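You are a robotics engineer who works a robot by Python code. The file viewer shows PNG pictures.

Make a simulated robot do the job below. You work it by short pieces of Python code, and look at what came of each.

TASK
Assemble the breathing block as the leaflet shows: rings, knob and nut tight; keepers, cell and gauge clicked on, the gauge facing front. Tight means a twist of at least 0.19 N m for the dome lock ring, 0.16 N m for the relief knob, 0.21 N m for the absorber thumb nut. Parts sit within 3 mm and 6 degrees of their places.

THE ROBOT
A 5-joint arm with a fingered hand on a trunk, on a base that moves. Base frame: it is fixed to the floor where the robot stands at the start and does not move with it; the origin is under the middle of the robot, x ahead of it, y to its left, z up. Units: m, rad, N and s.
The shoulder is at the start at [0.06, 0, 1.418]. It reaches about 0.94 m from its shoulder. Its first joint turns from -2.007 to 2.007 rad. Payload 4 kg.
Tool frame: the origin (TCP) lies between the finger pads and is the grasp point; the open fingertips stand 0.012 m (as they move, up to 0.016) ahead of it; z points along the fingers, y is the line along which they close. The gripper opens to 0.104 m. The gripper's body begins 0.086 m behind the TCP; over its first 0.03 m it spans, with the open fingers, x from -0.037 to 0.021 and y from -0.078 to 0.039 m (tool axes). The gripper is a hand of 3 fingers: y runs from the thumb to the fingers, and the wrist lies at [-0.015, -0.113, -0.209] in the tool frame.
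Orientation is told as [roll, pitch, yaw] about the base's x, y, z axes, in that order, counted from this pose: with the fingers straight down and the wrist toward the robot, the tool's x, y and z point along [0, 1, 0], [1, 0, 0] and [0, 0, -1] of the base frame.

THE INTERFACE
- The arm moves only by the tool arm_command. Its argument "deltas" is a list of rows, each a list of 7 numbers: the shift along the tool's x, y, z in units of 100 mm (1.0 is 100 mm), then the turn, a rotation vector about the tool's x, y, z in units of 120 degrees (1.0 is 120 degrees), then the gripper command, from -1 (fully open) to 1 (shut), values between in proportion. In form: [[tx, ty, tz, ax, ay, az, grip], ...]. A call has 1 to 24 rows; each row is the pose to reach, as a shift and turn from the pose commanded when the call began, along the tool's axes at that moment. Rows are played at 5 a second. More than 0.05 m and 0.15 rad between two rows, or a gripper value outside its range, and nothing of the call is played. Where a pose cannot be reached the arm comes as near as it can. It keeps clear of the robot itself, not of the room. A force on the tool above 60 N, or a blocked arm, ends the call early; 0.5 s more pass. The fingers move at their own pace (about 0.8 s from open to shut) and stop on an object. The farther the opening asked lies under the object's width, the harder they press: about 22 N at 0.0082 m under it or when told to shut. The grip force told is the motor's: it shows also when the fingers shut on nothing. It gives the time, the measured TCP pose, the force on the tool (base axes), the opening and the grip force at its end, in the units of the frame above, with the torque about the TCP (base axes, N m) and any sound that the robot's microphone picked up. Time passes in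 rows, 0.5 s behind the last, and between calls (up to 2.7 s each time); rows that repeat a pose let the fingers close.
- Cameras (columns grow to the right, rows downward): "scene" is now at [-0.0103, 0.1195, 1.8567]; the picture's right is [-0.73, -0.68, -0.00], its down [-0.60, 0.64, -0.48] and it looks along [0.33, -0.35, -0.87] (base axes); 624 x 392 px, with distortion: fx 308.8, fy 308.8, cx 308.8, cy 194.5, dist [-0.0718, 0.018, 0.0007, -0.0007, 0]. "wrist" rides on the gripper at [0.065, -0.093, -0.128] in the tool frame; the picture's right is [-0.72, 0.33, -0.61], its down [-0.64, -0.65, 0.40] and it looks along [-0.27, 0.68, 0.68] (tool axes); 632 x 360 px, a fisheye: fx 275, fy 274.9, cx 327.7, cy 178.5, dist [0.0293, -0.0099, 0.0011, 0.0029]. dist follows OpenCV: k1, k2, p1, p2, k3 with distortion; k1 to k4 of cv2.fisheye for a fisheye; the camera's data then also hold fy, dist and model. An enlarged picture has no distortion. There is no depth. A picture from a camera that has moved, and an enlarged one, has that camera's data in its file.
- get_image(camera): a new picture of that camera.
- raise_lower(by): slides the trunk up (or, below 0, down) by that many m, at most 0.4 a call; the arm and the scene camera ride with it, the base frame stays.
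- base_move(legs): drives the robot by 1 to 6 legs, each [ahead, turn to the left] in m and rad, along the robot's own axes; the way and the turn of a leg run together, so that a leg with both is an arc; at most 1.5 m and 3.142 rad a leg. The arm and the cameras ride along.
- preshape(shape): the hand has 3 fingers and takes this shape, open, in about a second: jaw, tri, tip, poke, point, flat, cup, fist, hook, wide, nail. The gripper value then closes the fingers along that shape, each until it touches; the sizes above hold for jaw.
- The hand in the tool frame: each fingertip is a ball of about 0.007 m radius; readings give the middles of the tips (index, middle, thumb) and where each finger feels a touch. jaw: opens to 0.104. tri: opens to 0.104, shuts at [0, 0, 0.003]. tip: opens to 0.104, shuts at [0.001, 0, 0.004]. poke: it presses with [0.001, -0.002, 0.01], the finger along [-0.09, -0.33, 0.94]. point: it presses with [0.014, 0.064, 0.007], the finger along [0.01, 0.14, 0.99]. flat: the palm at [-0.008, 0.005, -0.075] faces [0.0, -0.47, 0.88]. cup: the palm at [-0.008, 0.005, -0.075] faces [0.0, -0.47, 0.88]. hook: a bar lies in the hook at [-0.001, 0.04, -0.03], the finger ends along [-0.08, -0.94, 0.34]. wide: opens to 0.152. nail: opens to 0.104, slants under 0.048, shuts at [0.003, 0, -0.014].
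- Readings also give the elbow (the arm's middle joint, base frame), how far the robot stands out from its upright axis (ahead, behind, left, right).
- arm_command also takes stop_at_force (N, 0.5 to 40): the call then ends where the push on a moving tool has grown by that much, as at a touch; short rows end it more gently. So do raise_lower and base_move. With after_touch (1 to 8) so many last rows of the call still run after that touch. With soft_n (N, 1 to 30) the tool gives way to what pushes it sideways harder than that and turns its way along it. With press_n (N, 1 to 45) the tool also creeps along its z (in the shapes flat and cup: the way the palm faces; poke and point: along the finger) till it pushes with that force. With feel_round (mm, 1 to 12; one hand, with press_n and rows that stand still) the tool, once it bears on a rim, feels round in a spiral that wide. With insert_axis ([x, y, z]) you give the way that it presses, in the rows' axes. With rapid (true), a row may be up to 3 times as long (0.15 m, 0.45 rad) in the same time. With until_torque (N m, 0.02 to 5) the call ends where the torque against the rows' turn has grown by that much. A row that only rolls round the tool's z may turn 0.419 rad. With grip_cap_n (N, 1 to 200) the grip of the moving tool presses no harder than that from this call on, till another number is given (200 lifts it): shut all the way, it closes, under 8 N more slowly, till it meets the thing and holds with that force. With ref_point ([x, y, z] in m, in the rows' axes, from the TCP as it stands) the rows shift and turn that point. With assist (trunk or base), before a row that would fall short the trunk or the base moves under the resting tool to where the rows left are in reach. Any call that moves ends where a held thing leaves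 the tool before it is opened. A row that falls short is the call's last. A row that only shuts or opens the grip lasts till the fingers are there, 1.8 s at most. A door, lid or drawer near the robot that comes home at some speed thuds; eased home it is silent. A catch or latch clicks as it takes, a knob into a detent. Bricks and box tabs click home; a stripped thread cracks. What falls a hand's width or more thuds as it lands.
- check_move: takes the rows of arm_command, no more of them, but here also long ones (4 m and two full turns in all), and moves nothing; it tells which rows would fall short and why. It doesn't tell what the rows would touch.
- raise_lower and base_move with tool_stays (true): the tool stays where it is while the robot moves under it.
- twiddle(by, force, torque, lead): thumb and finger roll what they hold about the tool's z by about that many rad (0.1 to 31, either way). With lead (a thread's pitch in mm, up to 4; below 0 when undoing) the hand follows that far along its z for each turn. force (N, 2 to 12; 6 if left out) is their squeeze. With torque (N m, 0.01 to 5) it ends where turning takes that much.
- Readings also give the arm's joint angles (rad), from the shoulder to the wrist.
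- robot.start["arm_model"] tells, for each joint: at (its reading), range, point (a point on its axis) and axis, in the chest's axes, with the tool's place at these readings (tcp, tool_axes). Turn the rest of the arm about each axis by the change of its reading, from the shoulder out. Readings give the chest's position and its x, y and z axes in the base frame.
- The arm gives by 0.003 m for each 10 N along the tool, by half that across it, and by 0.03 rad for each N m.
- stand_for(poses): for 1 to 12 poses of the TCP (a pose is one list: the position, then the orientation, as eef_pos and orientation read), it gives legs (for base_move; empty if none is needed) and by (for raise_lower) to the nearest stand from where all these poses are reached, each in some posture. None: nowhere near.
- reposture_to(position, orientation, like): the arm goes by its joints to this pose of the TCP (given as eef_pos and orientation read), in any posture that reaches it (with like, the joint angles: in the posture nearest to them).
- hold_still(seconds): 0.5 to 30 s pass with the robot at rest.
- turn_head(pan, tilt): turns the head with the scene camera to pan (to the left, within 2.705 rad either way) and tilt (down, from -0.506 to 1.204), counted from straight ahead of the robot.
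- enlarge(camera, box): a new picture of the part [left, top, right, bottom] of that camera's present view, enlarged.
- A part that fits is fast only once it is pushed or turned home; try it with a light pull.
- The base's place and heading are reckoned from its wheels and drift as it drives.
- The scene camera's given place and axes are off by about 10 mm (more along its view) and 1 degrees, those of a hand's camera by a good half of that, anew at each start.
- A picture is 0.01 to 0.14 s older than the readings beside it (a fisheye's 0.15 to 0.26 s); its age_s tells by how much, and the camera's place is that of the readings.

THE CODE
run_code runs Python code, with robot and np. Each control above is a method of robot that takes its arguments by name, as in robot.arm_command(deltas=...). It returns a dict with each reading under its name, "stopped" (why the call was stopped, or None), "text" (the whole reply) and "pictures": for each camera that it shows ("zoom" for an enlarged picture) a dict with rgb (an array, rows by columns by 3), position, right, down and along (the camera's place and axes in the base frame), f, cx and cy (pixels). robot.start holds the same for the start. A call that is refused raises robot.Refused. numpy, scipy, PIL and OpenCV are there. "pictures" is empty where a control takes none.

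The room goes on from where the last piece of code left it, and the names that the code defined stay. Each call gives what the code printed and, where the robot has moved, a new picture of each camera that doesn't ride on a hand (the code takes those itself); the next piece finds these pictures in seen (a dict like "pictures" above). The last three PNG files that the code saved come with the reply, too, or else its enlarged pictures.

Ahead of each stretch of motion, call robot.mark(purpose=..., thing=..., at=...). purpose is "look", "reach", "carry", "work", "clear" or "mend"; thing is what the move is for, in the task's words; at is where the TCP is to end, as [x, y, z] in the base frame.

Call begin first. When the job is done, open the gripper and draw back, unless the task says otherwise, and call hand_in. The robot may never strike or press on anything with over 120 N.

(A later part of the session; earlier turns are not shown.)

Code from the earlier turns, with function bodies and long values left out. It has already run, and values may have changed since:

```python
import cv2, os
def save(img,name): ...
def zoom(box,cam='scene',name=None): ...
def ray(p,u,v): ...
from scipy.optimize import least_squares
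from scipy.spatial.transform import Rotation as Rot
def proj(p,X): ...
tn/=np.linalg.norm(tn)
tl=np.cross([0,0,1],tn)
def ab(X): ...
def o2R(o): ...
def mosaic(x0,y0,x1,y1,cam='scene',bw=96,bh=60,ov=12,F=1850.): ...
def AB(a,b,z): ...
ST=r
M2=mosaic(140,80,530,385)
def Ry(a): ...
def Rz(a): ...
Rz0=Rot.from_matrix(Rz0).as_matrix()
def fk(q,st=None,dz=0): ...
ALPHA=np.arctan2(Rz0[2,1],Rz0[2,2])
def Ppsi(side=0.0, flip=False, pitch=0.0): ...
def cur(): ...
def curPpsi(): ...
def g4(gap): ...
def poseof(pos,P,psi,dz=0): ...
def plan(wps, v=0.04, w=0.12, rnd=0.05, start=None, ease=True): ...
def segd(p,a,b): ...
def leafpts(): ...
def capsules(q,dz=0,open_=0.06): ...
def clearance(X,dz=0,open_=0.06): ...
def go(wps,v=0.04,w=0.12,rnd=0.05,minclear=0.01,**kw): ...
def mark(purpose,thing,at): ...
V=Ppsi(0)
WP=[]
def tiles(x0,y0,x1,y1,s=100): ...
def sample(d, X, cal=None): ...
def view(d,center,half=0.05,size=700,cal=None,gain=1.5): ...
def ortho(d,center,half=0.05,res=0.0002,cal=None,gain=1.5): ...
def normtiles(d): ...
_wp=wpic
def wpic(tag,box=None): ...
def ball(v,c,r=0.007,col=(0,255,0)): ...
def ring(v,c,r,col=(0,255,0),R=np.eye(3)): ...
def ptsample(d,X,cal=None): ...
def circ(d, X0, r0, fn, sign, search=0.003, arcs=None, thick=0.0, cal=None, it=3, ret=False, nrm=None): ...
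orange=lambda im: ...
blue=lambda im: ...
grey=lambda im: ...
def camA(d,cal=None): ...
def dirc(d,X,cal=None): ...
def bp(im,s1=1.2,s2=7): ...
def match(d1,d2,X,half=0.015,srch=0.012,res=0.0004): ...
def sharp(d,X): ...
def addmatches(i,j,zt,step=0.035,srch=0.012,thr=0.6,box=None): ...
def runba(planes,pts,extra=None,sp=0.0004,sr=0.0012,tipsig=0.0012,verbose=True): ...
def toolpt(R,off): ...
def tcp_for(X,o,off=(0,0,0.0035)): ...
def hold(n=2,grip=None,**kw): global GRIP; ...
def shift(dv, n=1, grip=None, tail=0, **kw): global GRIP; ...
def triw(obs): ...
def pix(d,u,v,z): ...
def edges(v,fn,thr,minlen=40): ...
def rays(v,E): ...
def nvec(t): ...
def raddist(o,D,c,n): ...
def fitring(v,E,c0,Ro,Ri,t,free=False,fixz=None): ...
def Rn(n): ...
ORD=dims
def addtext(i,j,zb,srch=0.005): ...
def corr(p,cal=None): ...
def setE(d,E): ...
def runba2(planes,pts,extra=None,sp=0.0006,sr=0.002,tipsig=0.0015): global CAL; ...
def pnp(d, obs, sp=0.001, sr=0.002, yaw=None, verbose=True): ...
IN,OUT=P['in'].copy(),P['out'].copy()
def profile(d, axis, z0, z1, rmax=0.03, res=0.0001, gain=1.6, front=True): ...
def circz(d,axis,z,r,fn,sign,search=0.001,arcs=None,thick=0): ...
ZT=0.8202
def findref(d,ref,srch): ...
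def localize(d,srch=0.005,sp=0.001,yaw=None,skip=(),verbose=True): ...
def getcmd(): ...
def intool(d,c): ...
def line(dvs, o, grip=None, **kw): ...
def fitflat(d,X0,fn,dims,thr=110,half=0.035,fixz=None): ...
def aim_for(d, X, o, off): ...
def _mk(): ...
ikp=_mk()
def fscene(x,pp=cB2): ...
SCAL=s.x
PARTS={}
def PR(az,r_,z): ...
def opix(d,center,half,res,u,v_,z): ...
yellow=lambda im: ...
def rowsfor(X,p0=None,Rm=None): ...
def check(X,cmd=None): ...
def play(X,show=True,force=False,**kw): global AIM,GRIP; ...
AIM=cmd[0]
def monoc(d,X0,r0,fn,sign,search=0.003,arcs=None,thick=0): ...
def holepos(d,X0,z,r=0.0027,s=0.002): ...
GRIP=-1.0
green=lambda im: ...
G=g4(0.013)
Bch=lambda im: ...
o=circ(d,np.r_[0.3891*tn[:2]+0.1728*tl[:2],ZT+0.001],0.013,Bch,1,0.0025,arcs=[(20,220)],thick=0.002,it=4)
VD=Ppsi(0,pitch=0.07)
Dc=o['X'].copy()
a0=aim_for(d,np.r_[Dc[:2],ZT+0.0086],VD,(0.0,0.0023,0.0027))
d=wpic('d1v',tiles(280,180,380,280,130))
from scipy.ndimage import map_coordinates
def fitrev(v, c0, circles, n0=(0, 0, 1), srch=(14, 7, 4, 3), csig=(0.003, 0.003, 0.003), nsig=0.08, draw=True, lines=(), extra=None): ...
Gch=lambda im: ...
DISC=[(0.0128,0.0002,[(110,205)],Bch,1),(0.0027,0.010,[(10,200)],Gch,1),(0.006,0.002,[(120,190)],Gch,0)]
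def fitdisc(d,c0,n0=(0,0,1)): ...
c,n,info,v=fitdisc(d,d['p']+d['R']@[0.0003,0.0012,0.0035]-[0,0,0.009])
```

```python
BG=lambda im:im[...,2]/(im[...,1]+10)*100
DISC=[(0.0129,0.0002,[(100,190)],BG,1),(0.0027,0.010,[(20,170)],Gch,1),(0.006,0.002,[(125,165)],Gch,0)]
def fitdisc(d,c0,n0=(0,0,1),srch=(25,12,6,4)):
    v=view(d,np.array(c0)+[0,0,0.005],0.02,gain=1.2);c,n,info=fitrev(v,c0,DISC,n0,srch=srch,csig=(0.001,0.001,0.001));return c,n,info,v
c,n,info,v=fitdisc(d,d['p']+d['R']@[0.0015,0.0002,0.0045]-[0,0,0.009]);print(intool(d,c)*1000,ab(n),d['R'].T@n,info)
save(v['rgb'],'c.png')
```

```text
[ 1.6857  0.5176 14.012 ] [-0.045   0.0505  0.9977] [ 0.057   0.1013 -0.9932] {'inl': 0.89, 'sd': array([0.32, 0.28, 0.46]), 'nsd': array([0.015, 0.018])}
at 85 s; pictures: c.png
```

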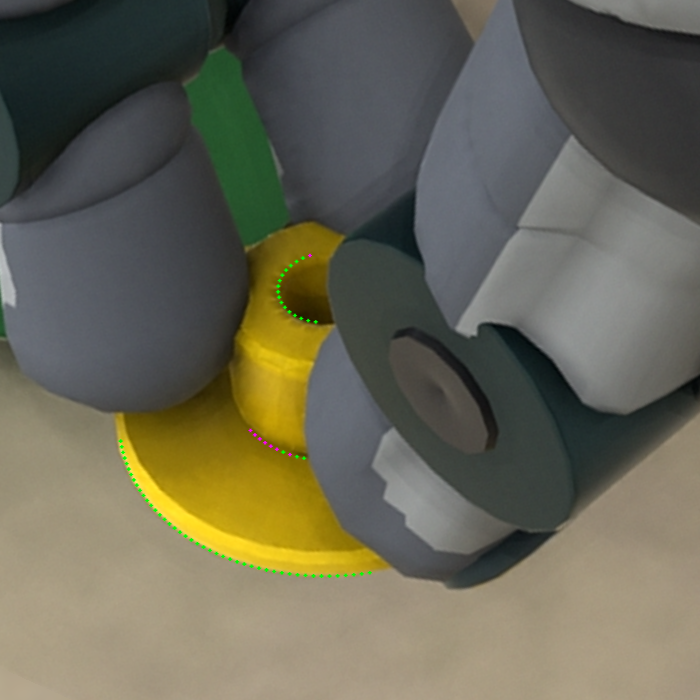

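```python
DOFF=intool(d,c);DN=d['R'].T@n
def orient_for(ntool,guess=None,flip=False):
    # (P,psi) that makes the tool-frame direction ntool point straight up
    s=least_squares(lambda x:(Ry(x[0])@Rz(x[1])@Rz0@np.array(ntool))[:2],guess or (V if not flip else Ppsi(-0.1,True)),bounds=([1,-2.99],[5,2.99]));return tuple(s.x)
OD=orient_for(0.5*DN+0.5*d['R'].T@[0,0,1]);print(OD,VD)
hov=tcp_for(np.r_[OUT[:2],0.917],OD,DOFF)
wps=[(PR(77,0.39,0.95),VD,GRIP),(PR(68,0.42,1.07),VD,GRIP),(PR(52,0.44,1.15),VD,GRIP),(PR(25,0.44,1.15),VD,GRIP),(PR(0,0.44,1.15),VD,GRIP),(PR(-25,0.44,1.15),VD,GRIP),(PR(-52,0.44,1.10),OD,GRIP),(hov+[0,0,0.06],OD,GRIP),(hov+[0,0,0.02],OD,GRIP)]
X=plan(wps,0.046,0.13,0.08);X=np.vstack([X,np.r_[hov+[0,0,0.008],OD,GRIP],np.r_[hov,OD,GRIP]]);print(len(X),clearance(X,open_=0.02),check(X))
r=play(X)
d=wpic('d1hov',tiles(130,60,400,330,90));x=localize(d,skip=('out',))
c,n,info,v=fitdisc(d,d['E'][0]@(d['p']+d['R']@DOFF)+d['E'][1],d['R']@DN,(14,8,5,4));print(intool(d,c)*1000,ab(n),info,'to go',ab(OUT-c)*1000)
v=view(d,np.r_[OUT[:2],0.912],0.03,gain=1.3)
ring(v,np.r_[OUT[:2],0.895],0.0084);ring(v,np.r_[OUT[:2],0.911],0.0012);ring(v,c,0.0027,(255,0,0))
save(v['rgb'],'c.png')
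```

```text
(np.float64(2.4119667455721974), np.float64(0.04280242334364192)) (np.float64(2.4257320164580127), np.float64(4.587972475951002e-05))
33 {'upper': 0.336, 'fore': 0.16, 'hand': 0.095, 'cam': 0.142, 'fing': 0.039, 'thumb': 0.046} every row is in reach
t 94.0 ab [ 0.4596 -0.5643  0.9303] o [0.029, -0.084, -1.485] F [-0.2, -0.3, -0.1] T [-0.02, 0.05, 0.02] gap 0.0056 gf 5.2 stop None {'touch': [[0.0055, 0.0067, 0.0045], [-0.0053, 0.0057, 0.0029], [0.0001, -0.0028, 0.0033]], "joints allow a turn about the tool's z of": [0.0, 0.0]}
   meas-aim mm [-1.1 -0.3 -0.6]
pnp d1hov n 16 rot [ 0.5  0.7 -1.1] shift ab [-0.02 -0.27  0.12] res med/max 0.06 0.3
  used [3, 4, 5, 11, 12, 13, 14, 15, 16, 'in', 'o2port', 'ah0', 'ah1', 'ah2', 'ah3', 'ah4']
[ 1.051   0.1791 14.5703] [ 0.1223 -0.1655  0.9786] {'inl': 0.6, 'sd': array([0.17, 0.52, 0.56]), 'nsd': array([0.01 , 0.019])} to go [  1.8158   0.4645 -21.0228]
at 94 s; pictures: scene, c.png
```

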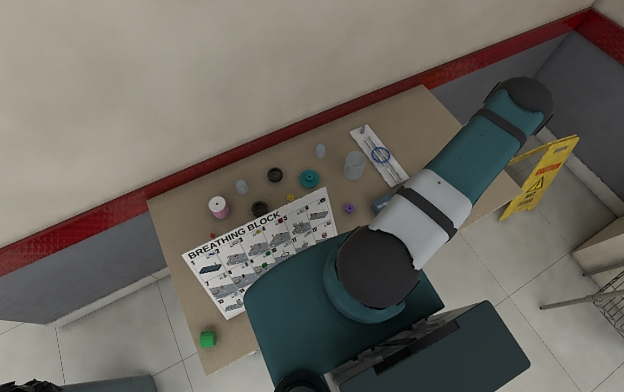

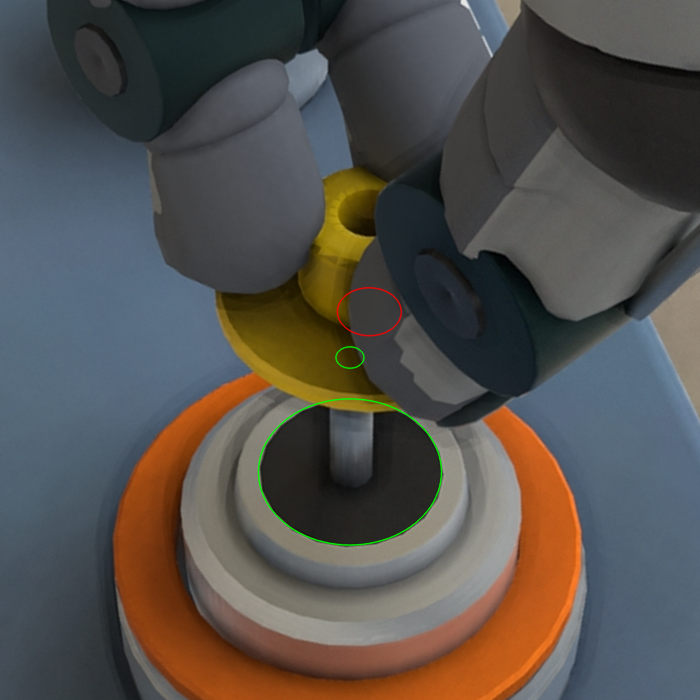

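```python
Z=mosaic(165,310,261,370)
a_=view(dict(raw=Z,z=[]),AB(0.41,0.22,0.83),0.06,450,cal=SCAL)['rgb'];b_=view(dict(raw=M2,z=[]),AB(0.41,0.22,0.83),0.06,450,cal=SCAL)['rgb']
save(np.hstack([b_,a_]),'a.png')
v=view(d,c+[0,0,0.005],0.02,gain=2.0);c2,n2,info=fitrev(v,c,DISC,n,srch=(25,14,8,5,4),csig=(0.0015,)*3,nsig=0.2);print(intool(d,c2)*1000,ab(n2),info,ab(OUT-c2)*1000)
save(v['rgb'],'c.png');print(ST['fingertips'])
```

```text
[ 0.459   2.0268 11.9046] [0.1676 0.1832 0.9687] {'inl': 0.88, 'sd': array([0.2 , 0.49, 0.67]), 'nsd': array([0.011, 0.022])} [  2.0358   2.2031 -23.8154]
[[0.0095, 0.0079, 0.0045], [-0.0092, 0.0083, 0.0024], [-0.0002, -0.009, 0.0023]]
at 94 s; pictures: a.png, c.png
```

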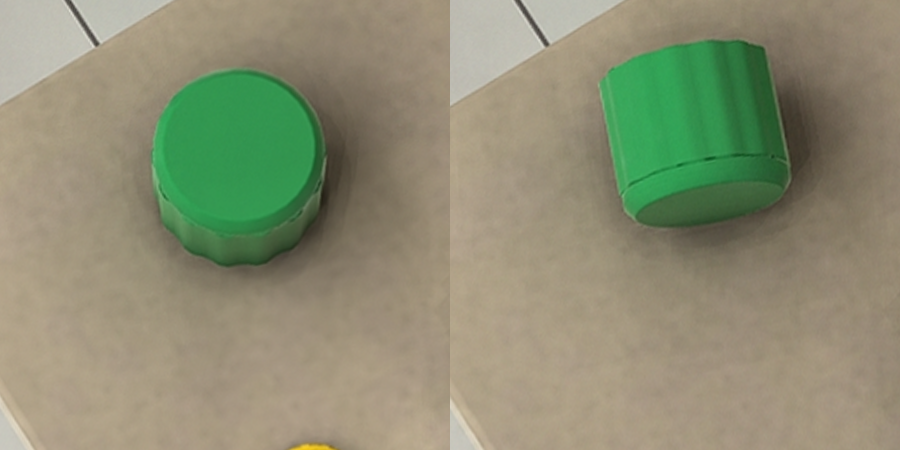

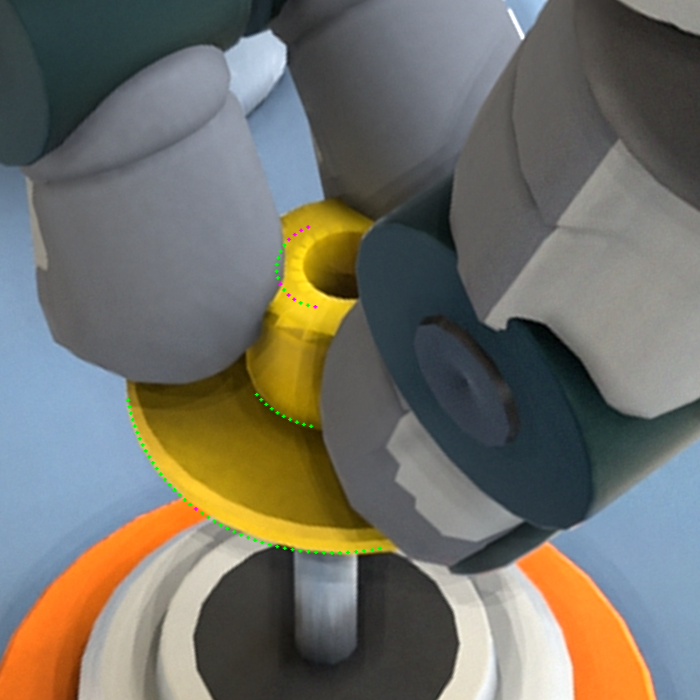

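```python
ims=[]
for t_ in ('d1q','d1r','d1s','d1v'):
    dd=[w_ for w_ in WP if w_['tag']==t_][0];ims.append(view(dd,AB(0.417,0.227,0.84),0.05,300,gain=1.4)['rgb'])
save(np.hstack(ims),'a.png')
vv=view(d,c+[0,0,0.005],0.02,gain=2.0)
top=vv['position']+ray(vv,352,265)*np.linalg.norm(d['E'][0]@(d['p']+d['R']@[0.0003,0.002,0.003])+d['E'][1]-vv['position'])
print(intool(d,top)*1000)
res=[]
for ta in (-0.15,0,0.15):
  for tb in (-0.25,-0.1,0.05):
    n0=tn*ta+tl*tb+[0,0,1];n0/=np.linalg.norm(n0);vv=view(d,c+[0,0,0.005],0.02,gain=2.0)
    c2,n2,info=fitrev(vv,top-n0*0.01,DISC,n0,srch=(16,10,6,4),csig=(0.001,)*3,nsig=0.2);res.append((info['inl'],c2,n2,vv));print(intool(d,c2)*1000,ab(n2),info['inl'])
res.sort(key=lambda t:-t[0]);_,c2,n2,vv=res[0];save(vv['rgb'],'c.png');print(ab(OUT-c2)*1000)
```

```text
[0.8542 1.6906 3.4995]
[ 0.9427  0.6895 12.2495] [-0.0007  0.0569  0.9984] 0.94
[ 0.8163  0.9721 12.5658] [-0.0041  0.0662  0.9978] 0.94
[ 0.6446  1.2749 13.0342] [-0.0079  0.068   0.9977] 0.96
[ 0.9065  0.633  12.3552] [0.0024 0.0433 0.9991] 0.9
[ 0.7089  0.9974 12.9338] [-0.004   0.0447  0.999 ] 0.96
[ 0.5873  1.3181 13.2085] [-0.0072  0.0587  0.9982] 0.96
[ 0.9104  0.7288 12.2596] [0.0025 0.058  0.9983] 0.93
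[ 0.1987 -0.1124 12.5758] [ 0.0856 -0.0376  0.9956] 0.74
[ 0.0008  0.3489 13.0337] [ 0.0798 -0.0197  0.9966] 0.79
[  1.9974   1.5135 -22.6327]
at 94 s; pictures: a.png, c.png
```

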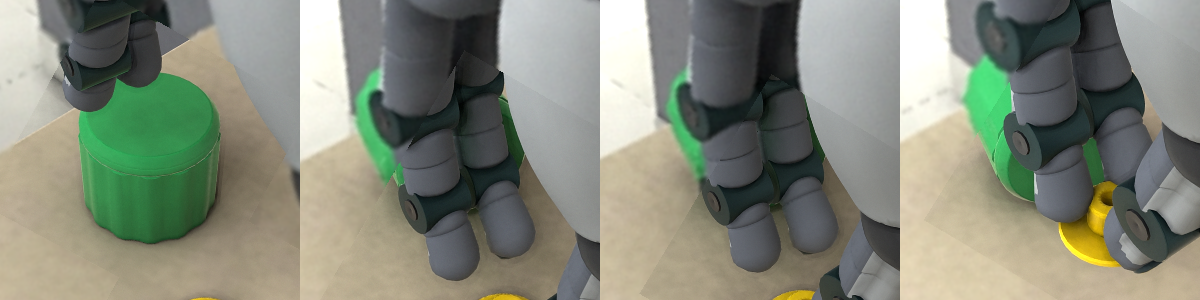

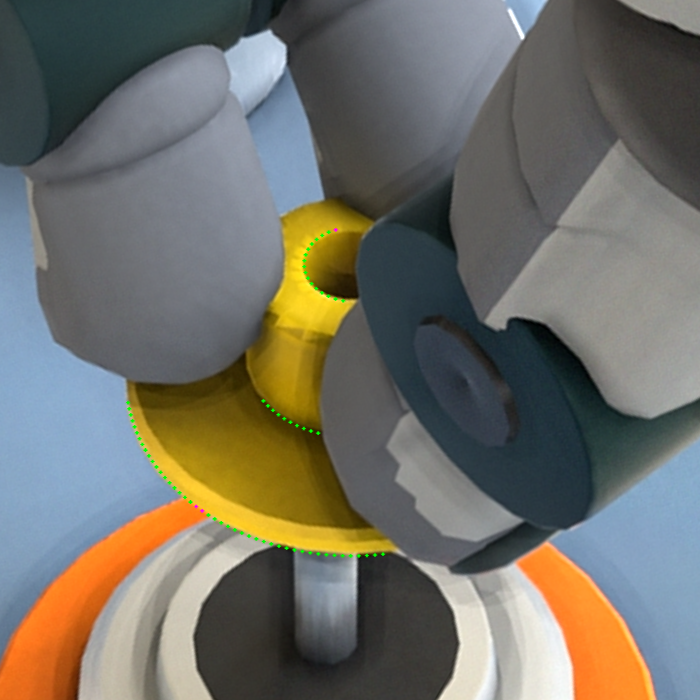

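```python
DOFF=intool(d,c2);DN=(d['E'][0]@d['R']).T@n2
OD=orient_for(0.7*DN+0.3*d['R'].T@[0,0,1]);print(OD)
def descend(d,tgt,o,off,zs,**kw):
    # put tool point 'off' on the vertical through tgt at the heights zs
    return play(np.array([np.r_[aim_for(d,np.r_[tgt[:2],z_],o,off),o,GRIP] for z_ in zs]),**kw)
r=descend(d,OUT,OD,DOFF,[0.9155,0.9135,0.912,0.9105,0.909,0.907,0.905],stop_at_force=1.5)
d=wpic('d1in',tiles(250,170,390,310,140)+tiles(130,60,400,170,110)+[[120,190,230,290]]);x=localize(d,skip=('out',))
def held(d,off): 
    Re,te=d.get('E') or (np.eye(3),np.zeros(3));return Re@(d['p']+d['R']@np.array(off))+te
c,n,info,v=fitdisc(d,held(d,DOFF),d['R']@DN,(14,8,5,4));print(intool(d,c)*1000,ab(n),info,'to go',ab(OUT-c)*1000)
save(v['rgb'],'c.png')
```

```text
(np.float64(2.4587675180642217), np.float64(0.05656678774105653))
t 95.8 ab [ 0.4631 -0.5641  0.9232] o [0.04, -0.036, -1.493] F [0.2, -0.7, 0.9] T [-0.02, -0.04, -0.01] gap 0.0057 gf 4.9 stop stopped in row 6: the force on the tool changed by as much as was asked; the commanded pose now lies on the row's line, as far along as the tool got {'touch': [[0.0051, 0.0058, 0.0039], [-0.005, 0.0052, 0.0037], [-0.0001, -0.0043, 0.003]], "joints allow a turn about the tool's z of": [0.0, 0.0], 'stopped in row 6': "the force on the tool changed by as much as was asked; the commanded pose now lies on the row's line, as far along as the tool got"}
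   meas-aim mm [ 0.3 -1.1  4.8]
pnp d1in n 15 rot [0.4 0.6 1. ] shift ab [ 1.19 -0.09  1.4 ] res med/max 0.05 0.32
  used [3, 4, 5, 11, 12, 13, 14, 15, 16, 'o2port', 'ah0', 'ah1', 'ah2', 'ah3', 'ah4']
[ 0.7932  1.1055 14.177 ] [-0.0587 -0.0979  0.9935] {'inl': 0.42, 'sd': array([0.21, 0.59, 0.58]), 'nsd': array([0.022, 0.032])} to go [ -2.8666   0.4064 -15.5907]
at 96 s; pictures: scene, c.png
```

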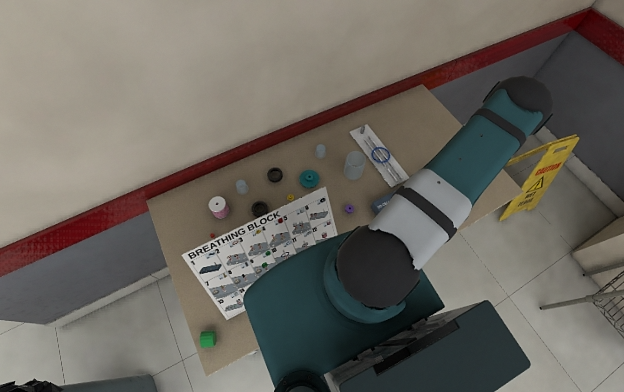

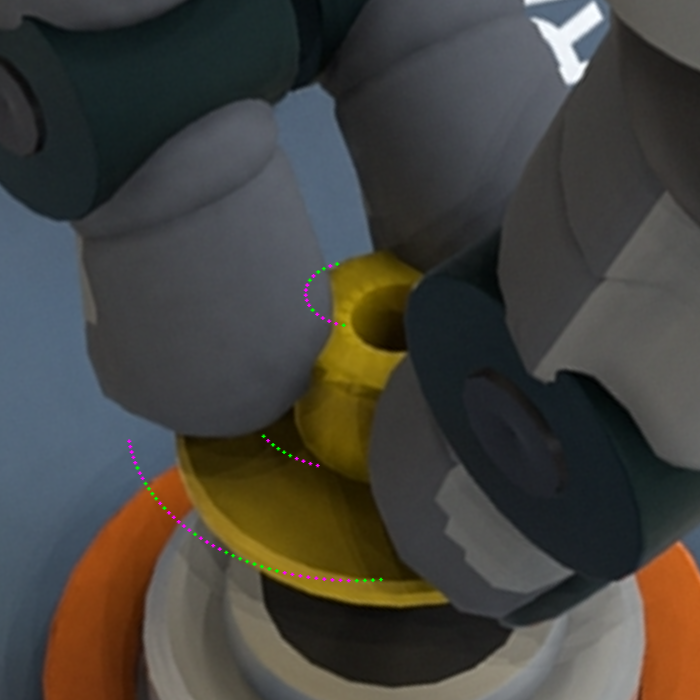

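```python
rr_=robot.get_image(camera='wrist');print([k_ for k_ in rr_ if k_!='pictures'],rr_['text'][:200])
def axes(p):
    A=np.stack([p['right'],p['down'],p['along']],1);u_,_,vt=np.linalg.svd(A);return u_@vt
ms=[];rs=[]
for w_ in WP:
    ms.append(w_['R'].T@(w_['raw']['position']-w_['p']));rs.append(Rot.from_matrix(w_['R'].T@axes(w_['raw'])))
ms=np.array(ms);print(np.median(ms,0),ms.std(0));print((ms-np.median(ms,0))*1000)
st=robot.start;Rs0=o2R(st['orientation']);print(Rs0.T@(st['pictures']['wrist']['position']-np.array(st['eef_pos'])))
MR=Rot.concatenate(rs).mean();print(MR.as_matrix(),np.array([(MR.inv()*r_).as_rotvec() for r_ in rs]).std(0))
```

```text
['stopped', 'text', 'taken'] taken
[ 0.0654 -0.0928 -0.1278] [0.0009 0.0011 0.0008]
[[-1.0256 -1.4868  0.5319]
 [-0.9461  0.5235 -0.3809]
 [-0.7777  0.4245  0.1368]
 [-1.0029  0.1112 -0.3934]
 [-0.7196  0.8746 -0.3535]
 [ 0.9243 -0.425   0.4382]
 [-1.4274  0.3057 -0.7892]
 [-0.9677  0.8731 -0.8105]
 [ 1.1971 -0.8726 -0.9839]
 [-0.1847 -0.7431 -0.0471]
 [ 0.379  -0.3639  0.943 ]
 [ 0.379  -0.3639  0.943 ]
 [ 1.2436 -0.1744 -0.0005]
 [ 0.3166 -0.9902  0.0005]
 [ 0.3221  0.0179  1.9004]
 [-0.1452 -1.417  -1.5496]
 [ 1.3761 -0.1538  0.1321]
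 [ 1.1258 -1.7232 -1.6556]
 [ 0.2195  1.5999  0.0595]
 [ 0.0906  1.5348  0.2573]
 [ 0.1782  0.3025 -1.135 ]
 [-1.0018 -0.4998 -0.9647]
 [-0.9063  1.4986  0.3992]
 [-0.0906  0.3912 -0.9993]
 [-1.6082  2.4459 -1.0684]
 [ 1.8079  0.8966  0.6345]
 [ 0.4253 -0.0179  0.0829]
 [-0.9278 -2.3939  0.8387]]
[ 0.065  -0.0927 -0.1282]
[[-0.7191 -0.6408 -0.2688]
 [ 0.326  -0.6526  0.684 ]
 [-0.6137  0.4042  0.6782]] [0.0013 0.0012 0.0014]
at 96 s; pictures: none, as the robot has not moved
```

```python
MT=np.array([0.0651,-0.0927,-0.1281]);MRm=MR.as_matrix()
def fixpose(w_):
    w_['R']=axes(w_['raw'])@MRm.T;w_['p']=np.array(w_['raw']['position'])-w_['R']@MT
for w_ in WP: fixpose(w_)
def wpic(tag,box=None):
    d=_wp(tag,box);normtiles(d);fixpose(d);d['touch']=ST.get('touch');d['aim']=AIM.copy();return d
byt=lambda t_:[w_ for w_ in WP if w_['tag']==t_][-1]
for t_,mid in [('or2g',(0.7,-1.25,4.0)),('outh',(-0.15,-2.15,3.1)),('outl',(0.25,-2.15,3.5)),('inh',(-0.2,-1.7,3.55))]:
    dd=byt(t_);c,n,inl,_=fitflat(dd,held(dd,[0,-0.002,0.003]),orange,ORD);print(t_,intool(dd,c)*1000,mid)
for t_,n0 in [('d1v',(0,0,1)),('d1hov',(0,0,1)),('d1in',(0,0,1))]:
    dd=byt(t_);c,n,info,v=fitdisc(dd,held(dd,[-0.0005,0.0015,0.0135]),n0,(25,14,8,5,4));print(t_,intool(dd,c)*1000,'top',intool(dd,c+n*0.01)*1000,ab(n),info['inl'],ab(OUT-c)*1000)
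save(v['rgb'],'c.png')
print('true-aim',ab(held(d,[0,0,0])-AIM)*1000)
```

```text
or2g [ 0.53   -3.3932  2.3341] (0.7, -1.25, 4.0)
outh [ 0.6142 -3.2537  1.997 ] (-0.15, -2.15, 3.1)
outl [ 0.5856 -3.2585  1.9671] (0.25, -2.15, 3.5)
inh [-0.7049 -3.0575  2.08  ] (-0.2, -1.7, 3.55)
d1v [-0.8139  0.4039 13.4226] top [-0.2312  1.1904  3.4706] [-0.0511  0.0299  0.9982] 0.88 [  74.8747 -737.2165   24.5959]
d1hov [-0.4633  1.3997 12.9325] top [-0.1102  1.6652  2.9423] [-0.0087  0.0566  0.9984] 0.92 [  2.057    1.6992 -22.2908]
d1in [-0.0946 -0.0753 12.0726] top [0.4256 0.9906 2.1432] [ 0.0304 -0.0638  0.9975] 0.86 [ -0.2546  -2.5745 -16.5317]
true-aim [-0.0421  0.7812 -0.1797]
at 96 s; pictures: c.png
```

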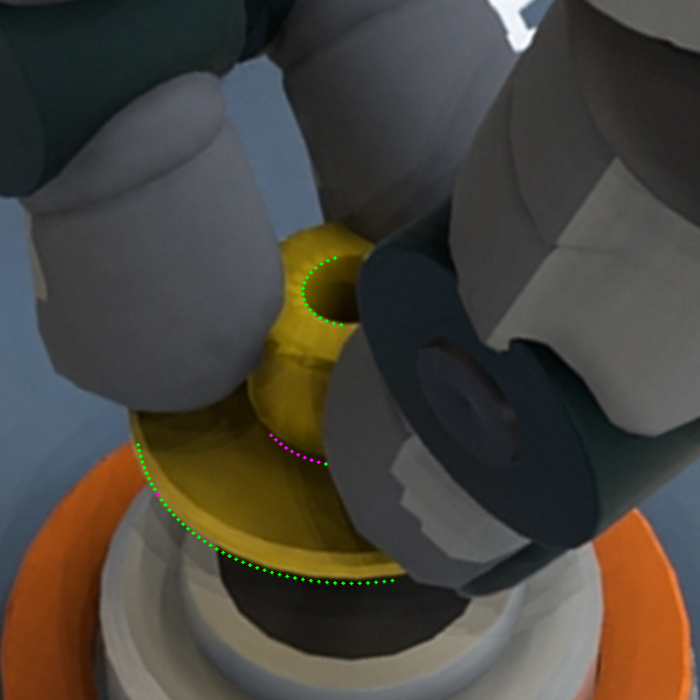

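```python
dl=tn*(-0.00025)+tl*(-0.002)
r=line([[0,0,0.0008]+dl*0.5,dl+[0,0,0.0008]]+[dl-[0,0,z_] for z_ in (0.0005,0.002,0.0035,0.0055,0.008,0.011,0.014,0.016)],OD,stop_at_force=1.8)
d=wpic('d1in2',tiles(250,170,390,310,140)+tiles(130,60,400,170,110)+[[120,190,230,290]]);x=localize(d,skip=('out',))
c,n,info,v=fitdisc(d,held(d,[-0.0003,0.0007,0.0125]),(0,0,1),(20,12,8,5,4));print(intool(d,c)*1000,ab(n),info,'to go',ab(OUT-c)*1000,'true-aim',ab(held(d,[0,0,0])-AIM)*1000)
save(v['rgb'],'c.png')
```

```text
t 98.6 ab [ 0.4643 -0.5646  0.9087] o [0.036, -0.037, -1.495] F [-0.6, 0.0, 1.4] T [-0.02, -0.01, 0.01] gap 0.0057 gf 4.6 stop stopped in row 10: the force on the tool changed by as much as was asked; the commanded pose now lies on the row's line, as far along as the tool got {'touch': [[0.0045, 0.0073, 0.0053], [-0.0053, 0.0055, 0.0053], [-0.0001, -0.0037, 0.0028]], "joints allow a turn about the tool's z of": [0.0, 0.0], 'stopped in row 10': "the force on the tool changed by as much as was asked; the commanded pose now lies on the row's line, as far along as the tool got"}
   meas-aim mm [1.6 0.3 1. ]
pnp d1in2 n 13 rot [-0.3 -2.3  1. ] shift ab [0.95 0.03 0.53] res med/max 0.07 0.28
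  used [3, 4, 5, 11, 12, 13, 16, 'o2port', 'ah0', 'ah1', 'ah2', 'ah3', 'ah4']
[ 0.0557  0.1003 12.5309] [ 0.0023 -0.0802  0.9968] {'inl': 0.82, 'sd': array([0.13, 0.4 , 0.44]), 'nsd': array([0.01 , 0.022])} to go [-0.4754 -0.7652 -0.8346] true-aim [0.2683 1.2038 0.2359]
at 99 s; pictures: scene, c.png
```

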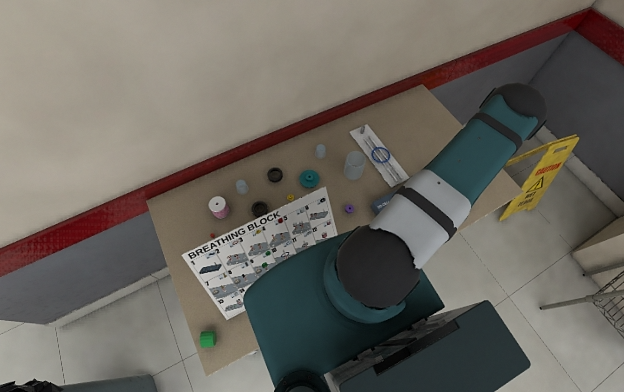

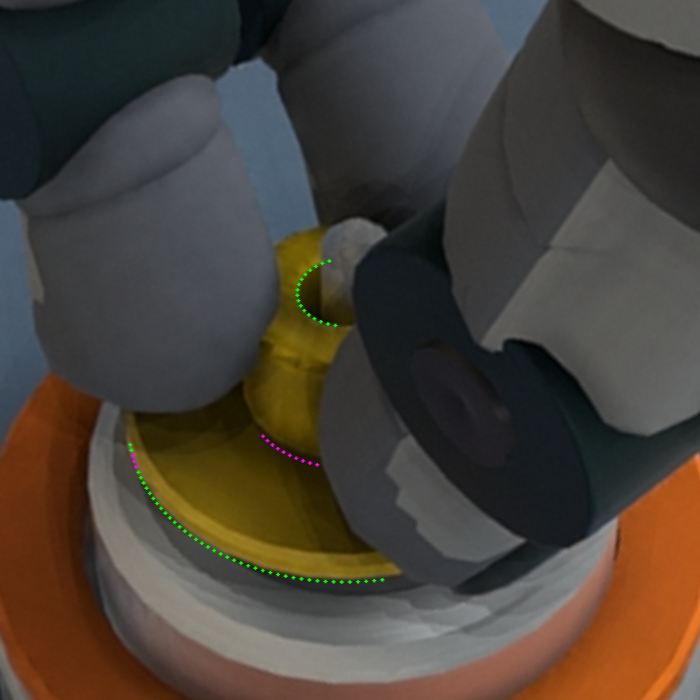

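```python
def flipO(psi=-2.995,pitch=0.0):
    s=least_squares(lambda x:(Ry(x[0])@Rz(psi)@Rz0)[2,1]-np.sin(pitch),[np.pi+ALPHA]);return (float(s.x[0]),psi)
FD=flipO(-2.995,0.06);print(FD,Ry(FD[0])@Rz(FD[1])@Rz0)
D2=PARTS['disc2'].copy()
mark('clear','yellow disc',AIM+[0,0,0.05])
G=g4(0.024)
r=line([[0,0,0],[0,0,0.002]],OD,grip=G,grip_cap_n=200,show=False)
mark('reach','yellow disc',D2)
G=g4(0.02)
hov=tcp_for(np.r_[D2[:2],ZT+0.009],FD,(0,0.002,0.003))
wps=[(AIM+[0,0,0.07],OD,GRIP),(PR(-45,0.46,1.06),(3.1,-1.4),G),(PR(-22,0.47,1.06),(3.7,-2.8),G),(hov+[0.0,0,0.14]+tn*0.015,FD,G),(hov+[0,0,0.06],FD,G)]
X=plan(wps,0.044,0.14,0.08);X=np.vstack([X,np.r_[hov+[0,0,0.047],FD,G],np.r_[hov+[0,0,0.04],FD,G]]);print(len(X),clearance(X,open_=0.02),check(X))
print(np.array([np.r_[ab(x[:3]),x[3:5],ab(fk(ikp(x[:3],x[3],x[4])[0])[2][2])] for x in X[::3]]).round(3))
```

```text
(3.8530546101502865, -2.995) [[-0.1106 -0.9914 -0.0704]
 [-0.9893  0.1166 -0.0879]
 [ 0.0953  0.06   -0.9936]]
38 {'upper': 0.192, 'fore': 0.139, 'hand': 0.121, 'cam': 0.167, 'fing': 0.107, 'thumb': 0.161} would fall short: row 16, 17, 18, 19, 20, 21, 22, 23, 24 (row 16: the arm can't take that pose from this posture; short by 0.016 m and 6.074 rad; another posture of the arm reaches the last pose; with assist the robot looks for a place from which the rows are in reach)
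[[ 0.463 -0.565  0.934  2.458  0.058  0.41  -0.454  1.138]
 [ 0.494 -0.549  0.991  2.571 -0.199  0.449 -0.465  1.209]
 [ 0.529 -0.532  1.01   2.698 -0.487  0.499 -0.472  1.239]
 [ 0.563 -0.514  1.026  2.823 -0.772  0.551 -0.474  1.26 ]
 [ 0.597 -0.495  1.04   2.949 -1.059  0.605 -0.469  1.277]
 [ 0.629 -0.473  1.051  3.076 -1.349  0.655 -0.455  1.287]
 [ 0.657 -0.447  1.057  3.204 -1.644  0.7   -0.434  1.291]
 [ 0.683 -0.417  1.06   3.333 -1.944  0.742 -0.408  1.291]
 [ 0.707 -0.385  1.06   3.465 -2.251  0.781 -0.38   1.286]
 [ 0.731 -0.345  1.055  3.599 -2.555  0.822 -0.346  1.275]
 [ 0.751 -0.287  1.033  3.736 -2.834  0.862 -0.289  1.244]
 [ 0.756 -0.195  0.953  3.848 -2.988  0.885 -0.182  1.153]
 [ 0.745 -0.19   0.879  3.853 -2.995  0.875 -0.176  1.079]]
at 100 s; pictures: scene
```

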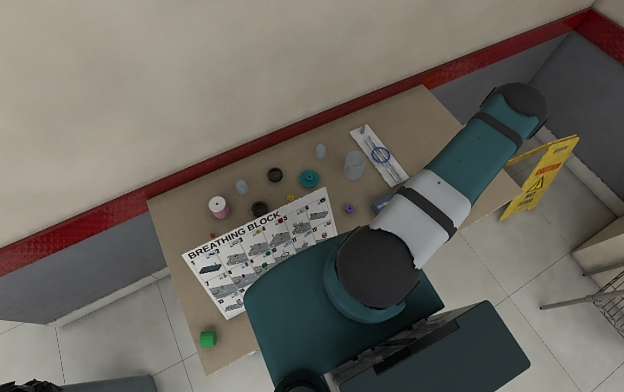

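```python
def rows_from(p0,R0_,poses,grips):
    rows=[];prev=np.zeros(3)
    for (p,R),g in zip(poses,grips):
        t=R0_.T@(np.array(p)-p0)/0.1;rv=Rot.from_matrix(R0_.T@R).as_rotvec();a=np.linalg.norm(rv)
        if a>1e-6:
            alt=rv*(1-2*np.pi/a)
            if np.linalg.norm(alt-prev)<np.linalg.norm(rv-prev): rv=alt
        prev=rv;rows.append([float(x) for x in (*t,*(rv/np.radians(120)),g)])
    return rows
t=check(X);print(t)
if t.startswith('every'):
    r=play(X)
    d=wpic('d2h',tiles(200,170,390,350,100));save(d['raw']['rgb'],'w.png');print(ST['fingertips'],ST['joint angles'])
    v=view(d,np.r_[D2[:2],ZT+0.005],0.035,gain=1.3);save(v['rgb'],'c.png')
```

```text
every row is in reach
t 108.6 ab [ 0.7448 -0.1902  0.8718] o [0.098, -0.058, 2.793] F [0.9, 0.0, -0.4] T [0.02, 0.0, 0.0] gap 0.0194 gf 0.0 stop None {"joints allow a turn about the tool's z of": [0.0, 0.0]}
   meas-aim mm [-0.3  0.2 -0.3]
[[0.0091, 0.0171, 0.0037], [-0.0089, 0.0176, 0.0048], [0.0006, -0.0182, 0.0032]] [0.014, 1.667, 0.0, 0.895, 0.0, 1.29, -2.993]
at 109 s; pictures: scene, w.png, c.png
```

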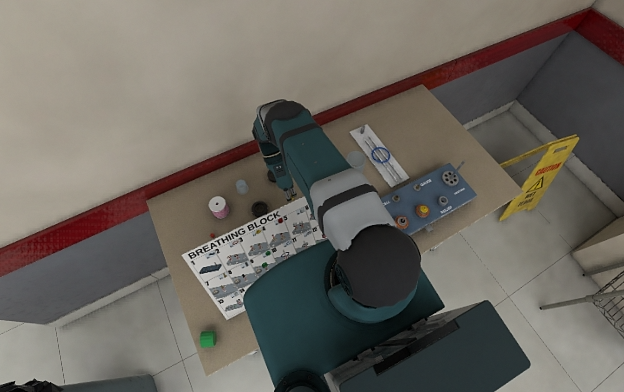

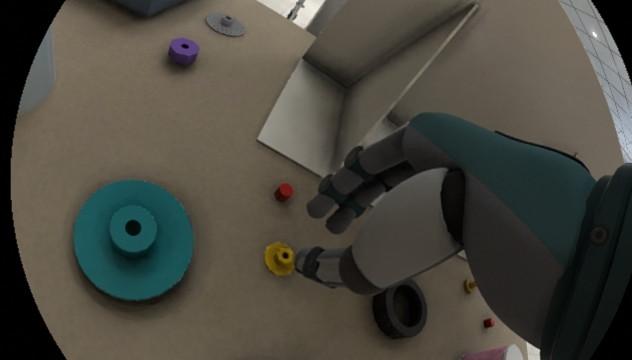

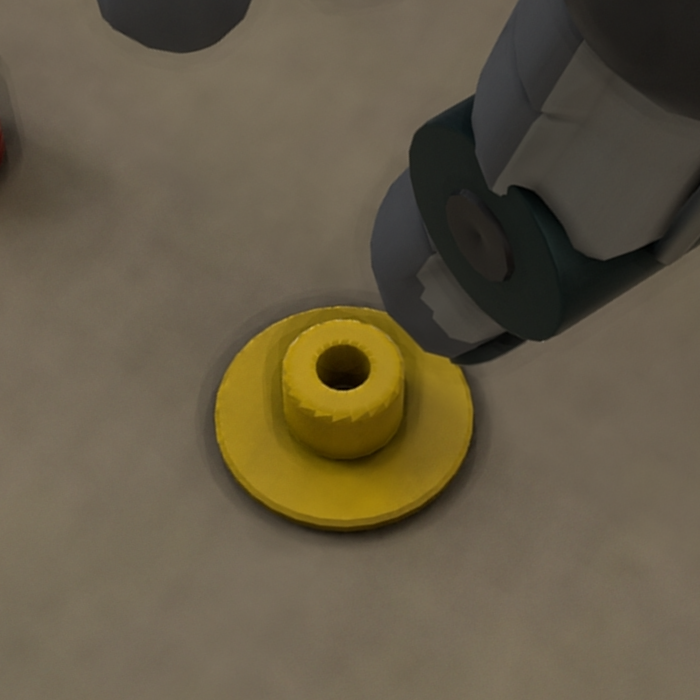

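```python
d['z']+=[zoom(b,'wrist') for b in ([255,165,315,220],[70,170,200,310],[160,25,215,80],[195,5,260,50])];normtiles(d);dD2=d
Xh,rh,inl=holepos(d,D2,ZT+0.01,s=0.003);print(ab(Xh),rh,inl)
o=circ(d,np.r_[Xh[:2],ZT+0.001],0.013,BG,1,0.002,arcs=[(20,290)],thick=0.002,it=3);print(ab(o['X']),o['r'],o['inl'])
red=lambda im:(im[...,0]-im[...,1])/(im.sum(-1)+20)*300
ok=circ(d,np.r_[PARTS['keeper2'][:2],ZT],0.007,red,-1,0.004,arcs=[(100,260)],it=4);print('keeper2',ab(ok['X']),ok['r'],ok['inl'])
im1=profile(d,ok['X'],0.81,0.85,0.015,0.0001);v=view(d,ok['X']+[0,0,0.007],0.015,400)
save(np.hstack([im1,v['rgb']]),'b.png')
FD=flipO(-2.995,0.04)
G=g4(0.015)
a0=aim_for(d,np.r_[(Xh[:2]+o['X'][:2])/2,ZT+0.0086],FD,(0.0,0.0015,0.003));print(ab(a0))
r=go([(a0+[0,0,0.016],FD,G),(a0+[0,0,0.006],FD,G)],v=0.011,show=False)
r=play(np.array([np.r_[a0+[0,0,z_],FD,G] for z_ in (0.0035,0.002,0.001,0.0)]),stop_at_force=2)
r=hold(1,grip=g4(0.001),grip_cap_n=5);print(ST['fingertips'])
```

```text
[ 0.7443 -0.1942  0.8302] 0.004902189770805673 0.4166666666666667
[ 0.7467 -0.1939  0.8212] 0.012862718349192963 0.9777777777777777
keeper2 [ 0.6895 -0.2066  0.8202] 0.006715298006699509 0.8113207547169812
[ 0.7485 -0.1944  0.8326]
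t 111.7 ab [ 0.7486 -0.1948  0.8326] o [0.095, -0.042, 2.785] F [-0.4, -0.1, 0.5] T [0.01, 0.0, 0.0] gap 0.0139 gf 0.1 stop stopped in row 4: the force on the tool changed by as much as was asked; the commanded pose now lies on the row's line, as far along as the tool got {'touch': [None, [-0.0088, 0.0116, 0.0129], None], "joints allow a turn about the tool's z of": [0.0, 0.0], 'stopped in row 4': "the force on the tool changed by as much as was asked; the commanded pose now lies on the row's line, as far along as the tool got"}
   meas-aim mm [ 0.2 -0.4 -0. ]
t 112.6 ab [ 0.7488 -0.1948  0.8328] o [0.095, -0.042, 2.785] F [1.0, -0.4, 2.0] T [0.02, 0.0, 0.02] gap 0.0015 gf 5.3 stop None {'mean force': [-0.09, 0.07, 1.84], 'touch': [[0.0053, 0.0051, 0.005], [-0.0086, 0.0057, 0.0079], [0.001, -0.0055, 0.0044]], "joints allow a turn about the tool's z of": [0.0, 0.0]}
[[0.0086, 0.008, 0.0055], [-0.009, 0.0079, 0.0037], [0.0003, -0.0107, 0.0039]]
at 113 s; pictures: scene, b.png
```

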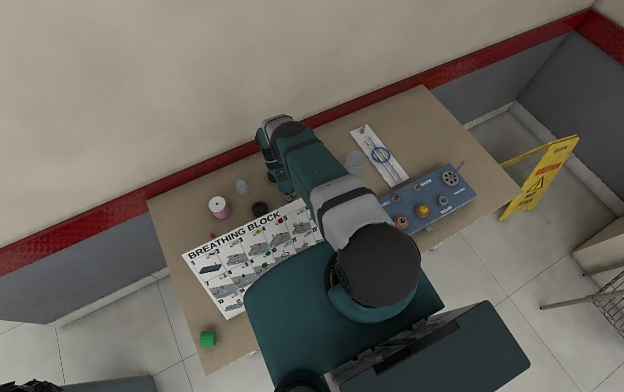

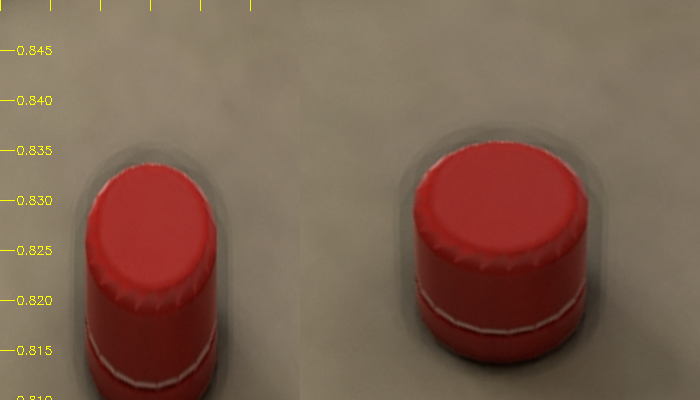

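```python
mark('carry','yellow disc',IN)
r=line([[0,0,0.003],[0,0,0.010],[0,0,0.02],[0,0,0.035]],FD);print(ST['fingertips'])
d=wpic('d2v',[[280,180,380,280]])
c,n,info,v=fitdisc(d,held(d,[0.0003,0.0005,0.0035])-[0,0,0.0095],(0,0,1),(25,14,8,5,4));print(intool(d,c)*1000,ab(n),info)
save(v['rgb'],'c.png')
```

```text
t 113.9 ab [ 0.7478 -0.1944  0.8701] o [0.096, -0.041, 2.786] F [0.0, -0.1, -0.7] T [-0.01, 0.01, 0.01] gap 0.0 gf 4.9 stop None {'touch': [[0.006, 0.0067, 0.0111], [-0.0049, 0.0031, 0.0085], [0.0015, -0.0011, 0.0065]], "joints allow a turn about the tool's z of": [0.0, 0.0]}
   meas-aim mm [-0.9  0.1  1. ]
[[0.0086, 0.0067, 0.004], [-0.0077, 0.0058, 0.0029], [-0.0001, -0.0059, 0.0018]]
[ 0.0687 -0.228  12.634 ] [0.0328 0.0625 0.9975] {'inl': 0.35, 'sd': array([0.43, 0.33, 0.63]), 'nsd': array([0.036, 0.021])}
at 114 s; pictures: scene, c.png
```

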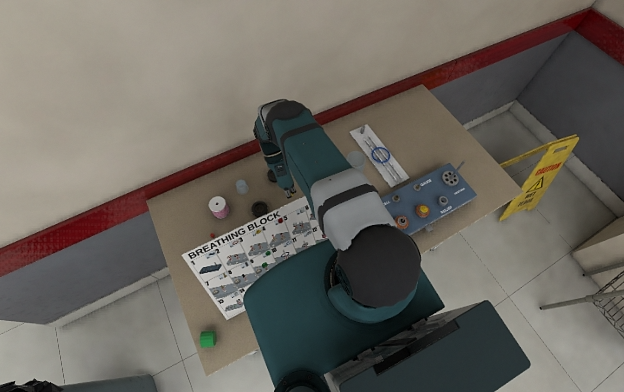

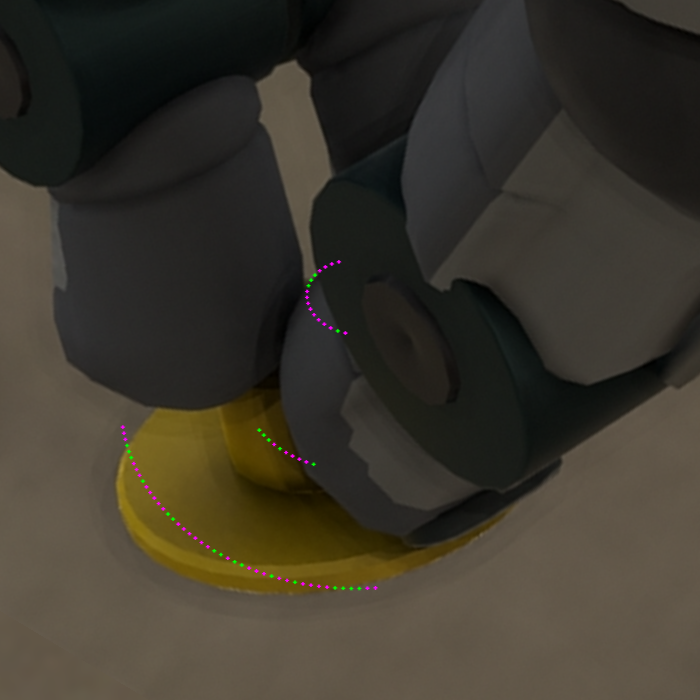

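```python
mark('mend','yellow disc',AIM-[0,0,0.03])
r=line([[0,0,-z_] for z_ in (0.006,0.013,0.02,0.024,0.027,0.029,0.031)],FD,stop_at_force=1.5)
G=g4(0.022)
r=line([[0,0,0],[0,0,0],[0,0,0.006],[0,0,0.015],[0,0,0.024]],FD,grip=G,grip_cap_n=200)
d=wpic('d2w',tiles(240,190,380,320,130))
v=view(d,np.r_[D2[:2],ZT+0.005],0.035,gain=1.3);save(v['rgb'],'c.png')
```

```text
t 115.9 ab [ 0.7479 -0.1953  0.8428] o [0.093, -0.042, 2.786] F [0.4, -0.1, -0.8] T [0.01, -0.02, 0.01] gap 0.0011 gf 5.2 stop stopped in row 7: the force on the tool changed by as much as was asked; the commanded pose now lies on the row's line, as far along as the tool got {'touch': [[0.0064, 0.0072, 0.01], [-0.0048, 0.0033, 0.0088], [0.0, -0.0005, 0.006]], "joints allow a turn about the tool's z of": [0.0, 0.0], 'stopped in row 7': "the force on the tool changed by as much as was asked; the commanded pose now lies on the row's line, as far along as the tool got"}
   meas-aim mm [-0.7 -0.8  4.7]
t 117.3 ab [ 0.7478 -0.195   0.8661] o [0.094, -0.041, 2.785] F [0.5, -0.2, 0.8] T [-0.02, 0.0, 0.04] gap 0.0224 gf 0.0 stop None {"joints allow a turn about the tool's z of": [0.0, 0.0]}
   meas-aim mm [-0.9  0.3 -0.9]
at 117 s; pictures: scene, c.png
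```

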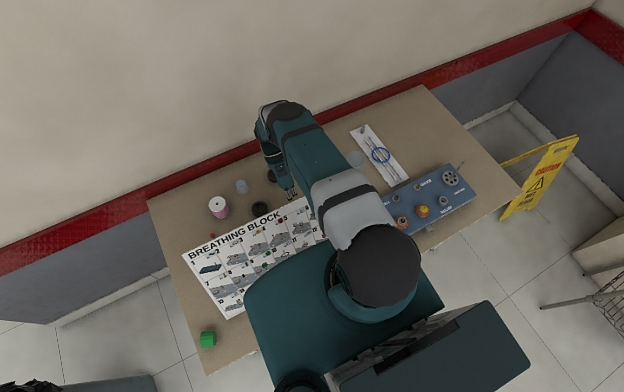

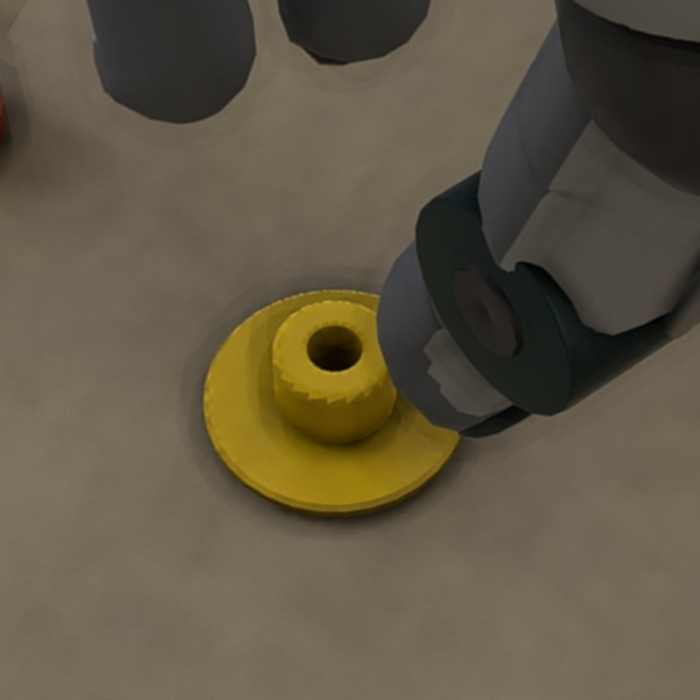

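```python
o=circ(d,np.r_[D2[:2],ZT+0.001],0.013,BG,1,0.005,arcs=[(20,230)],thick=0.002,it=4);print(ab(o['X']),o['r'],o['inl'])
Xh,rh,inl=holepos(d,o['X'],ZT+0.01,s=0.0012);print(ab(Xh),rh,inl)
FD=flipO(-3.0,0.09);G=g4(0.015)
a0=aim_for(d,np.r_[(Xh[:2]+o['X'][:2])/2,ZT+0.0098],FD,(0.0,0.0012,0.0037));print(ab(a0))
mark('mend','yellow disc',a0)
r=go([(a0+[0,0,0.016],FD,G),(a0+[0,0,0.006],FD,G)],v=0.011,show=False)
r=play(np.array([np.r_[a0+[0,0,z_],FD,G] for z_ in (0.0035,0.002,0.001,0.0,-0.0006)]),stop_at_force=1.5)
r=hold(1,grip=g4(0.001),grip_cap_n=4);print(ST['fingertips'])
r=line([[0,0,0.003],[0,0,0.008]],FD);print(ST['fingertips'])
d=wpic('d2x',[[280,180,380,280]])
c,n,info,v=fitdisc(d,held(d,[0.0003,0.0005,0.0035])-[0,0,0.0095],(0,0,1),(25,14,8,5,4));print(intool(d,c)*1000,ab(n),info)
save(v['rgb'],'c.png')
```

```text
[ 0.7445 -0.1936  0.8212] 0.013101237283480945 0.9142857142857143
[ 0.7445 -0.1935  0.8302] 0.0027021138791484306 1.0
[ 0.7471 -0.1958  0.8342]
t 119.6 ab [ 0.7468 -0.1966  0.8336] o [0.096, -0.088, 2.787] F [-0.2, 0.4, -0.4] T [0.0, -0.02, 0.01] gap 0.0159 gf 0.0 stop None {"joints allow a turn about the tool's z of": [0.0, 0.0]}
   meas-aim mm [-0.2 -0.8  0. ]
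t 120.5 ab [ 0.747  -0.1967  0.834 ] o [0.096, -0.088, 2.787] F [0.6, -0.1, 0.9] T [0.0, 0.02, -0.03] gap 0.0034 gf 3.2 stop None {'mean force': [0.11, -0.36, 1.74], 'touch': [[0.0051, 0.0048, 0.0058], [-0.0087, 0.0057, 0.0078], [0.0011, -0.0049, 0.0038]], "joints allow a turn about the tool's z of": [0.0, 0.0]}
[[0.0095, 0.0096, 0.0043], [-0.0092, 0.0079, 0.0036], [-0.0004, -0.0106, 0.0028]]
t 121.4 ab [ 0.7466 -0.1953  0.8419] o [0.097, -0.088, 2.787] F [1.0, 0.4, 0.6] T [-0.01, -0.02, 0.03] gap 0.0012 gf 3.9 stop None {'touch': [[0.0059, 0.0055, 0.0072], [-0.0043, 0.0029, 0.0051], [0.0005, -0.0066, 0.0058]], "joints allow a turn about the tool's z of": [0.0, 0.0]}
   meas-aim mm [-0.5  0.5  0.3]
[[0.009, 0.0079, 0.0053], [-0.0084, 0.0065, 0.0042], [-0.0004, -0.0106, 0.0028]]
[-0.0165 -1.8504 14.1801] [-0.2464 -0.0321  0.9686] {'inl': 0.79, 'sd': array([0.38, 0.29, 0.52]), 'nsd': array([0.017, 0.01 ])}
at 121 s; pictures: scene, c.png
```

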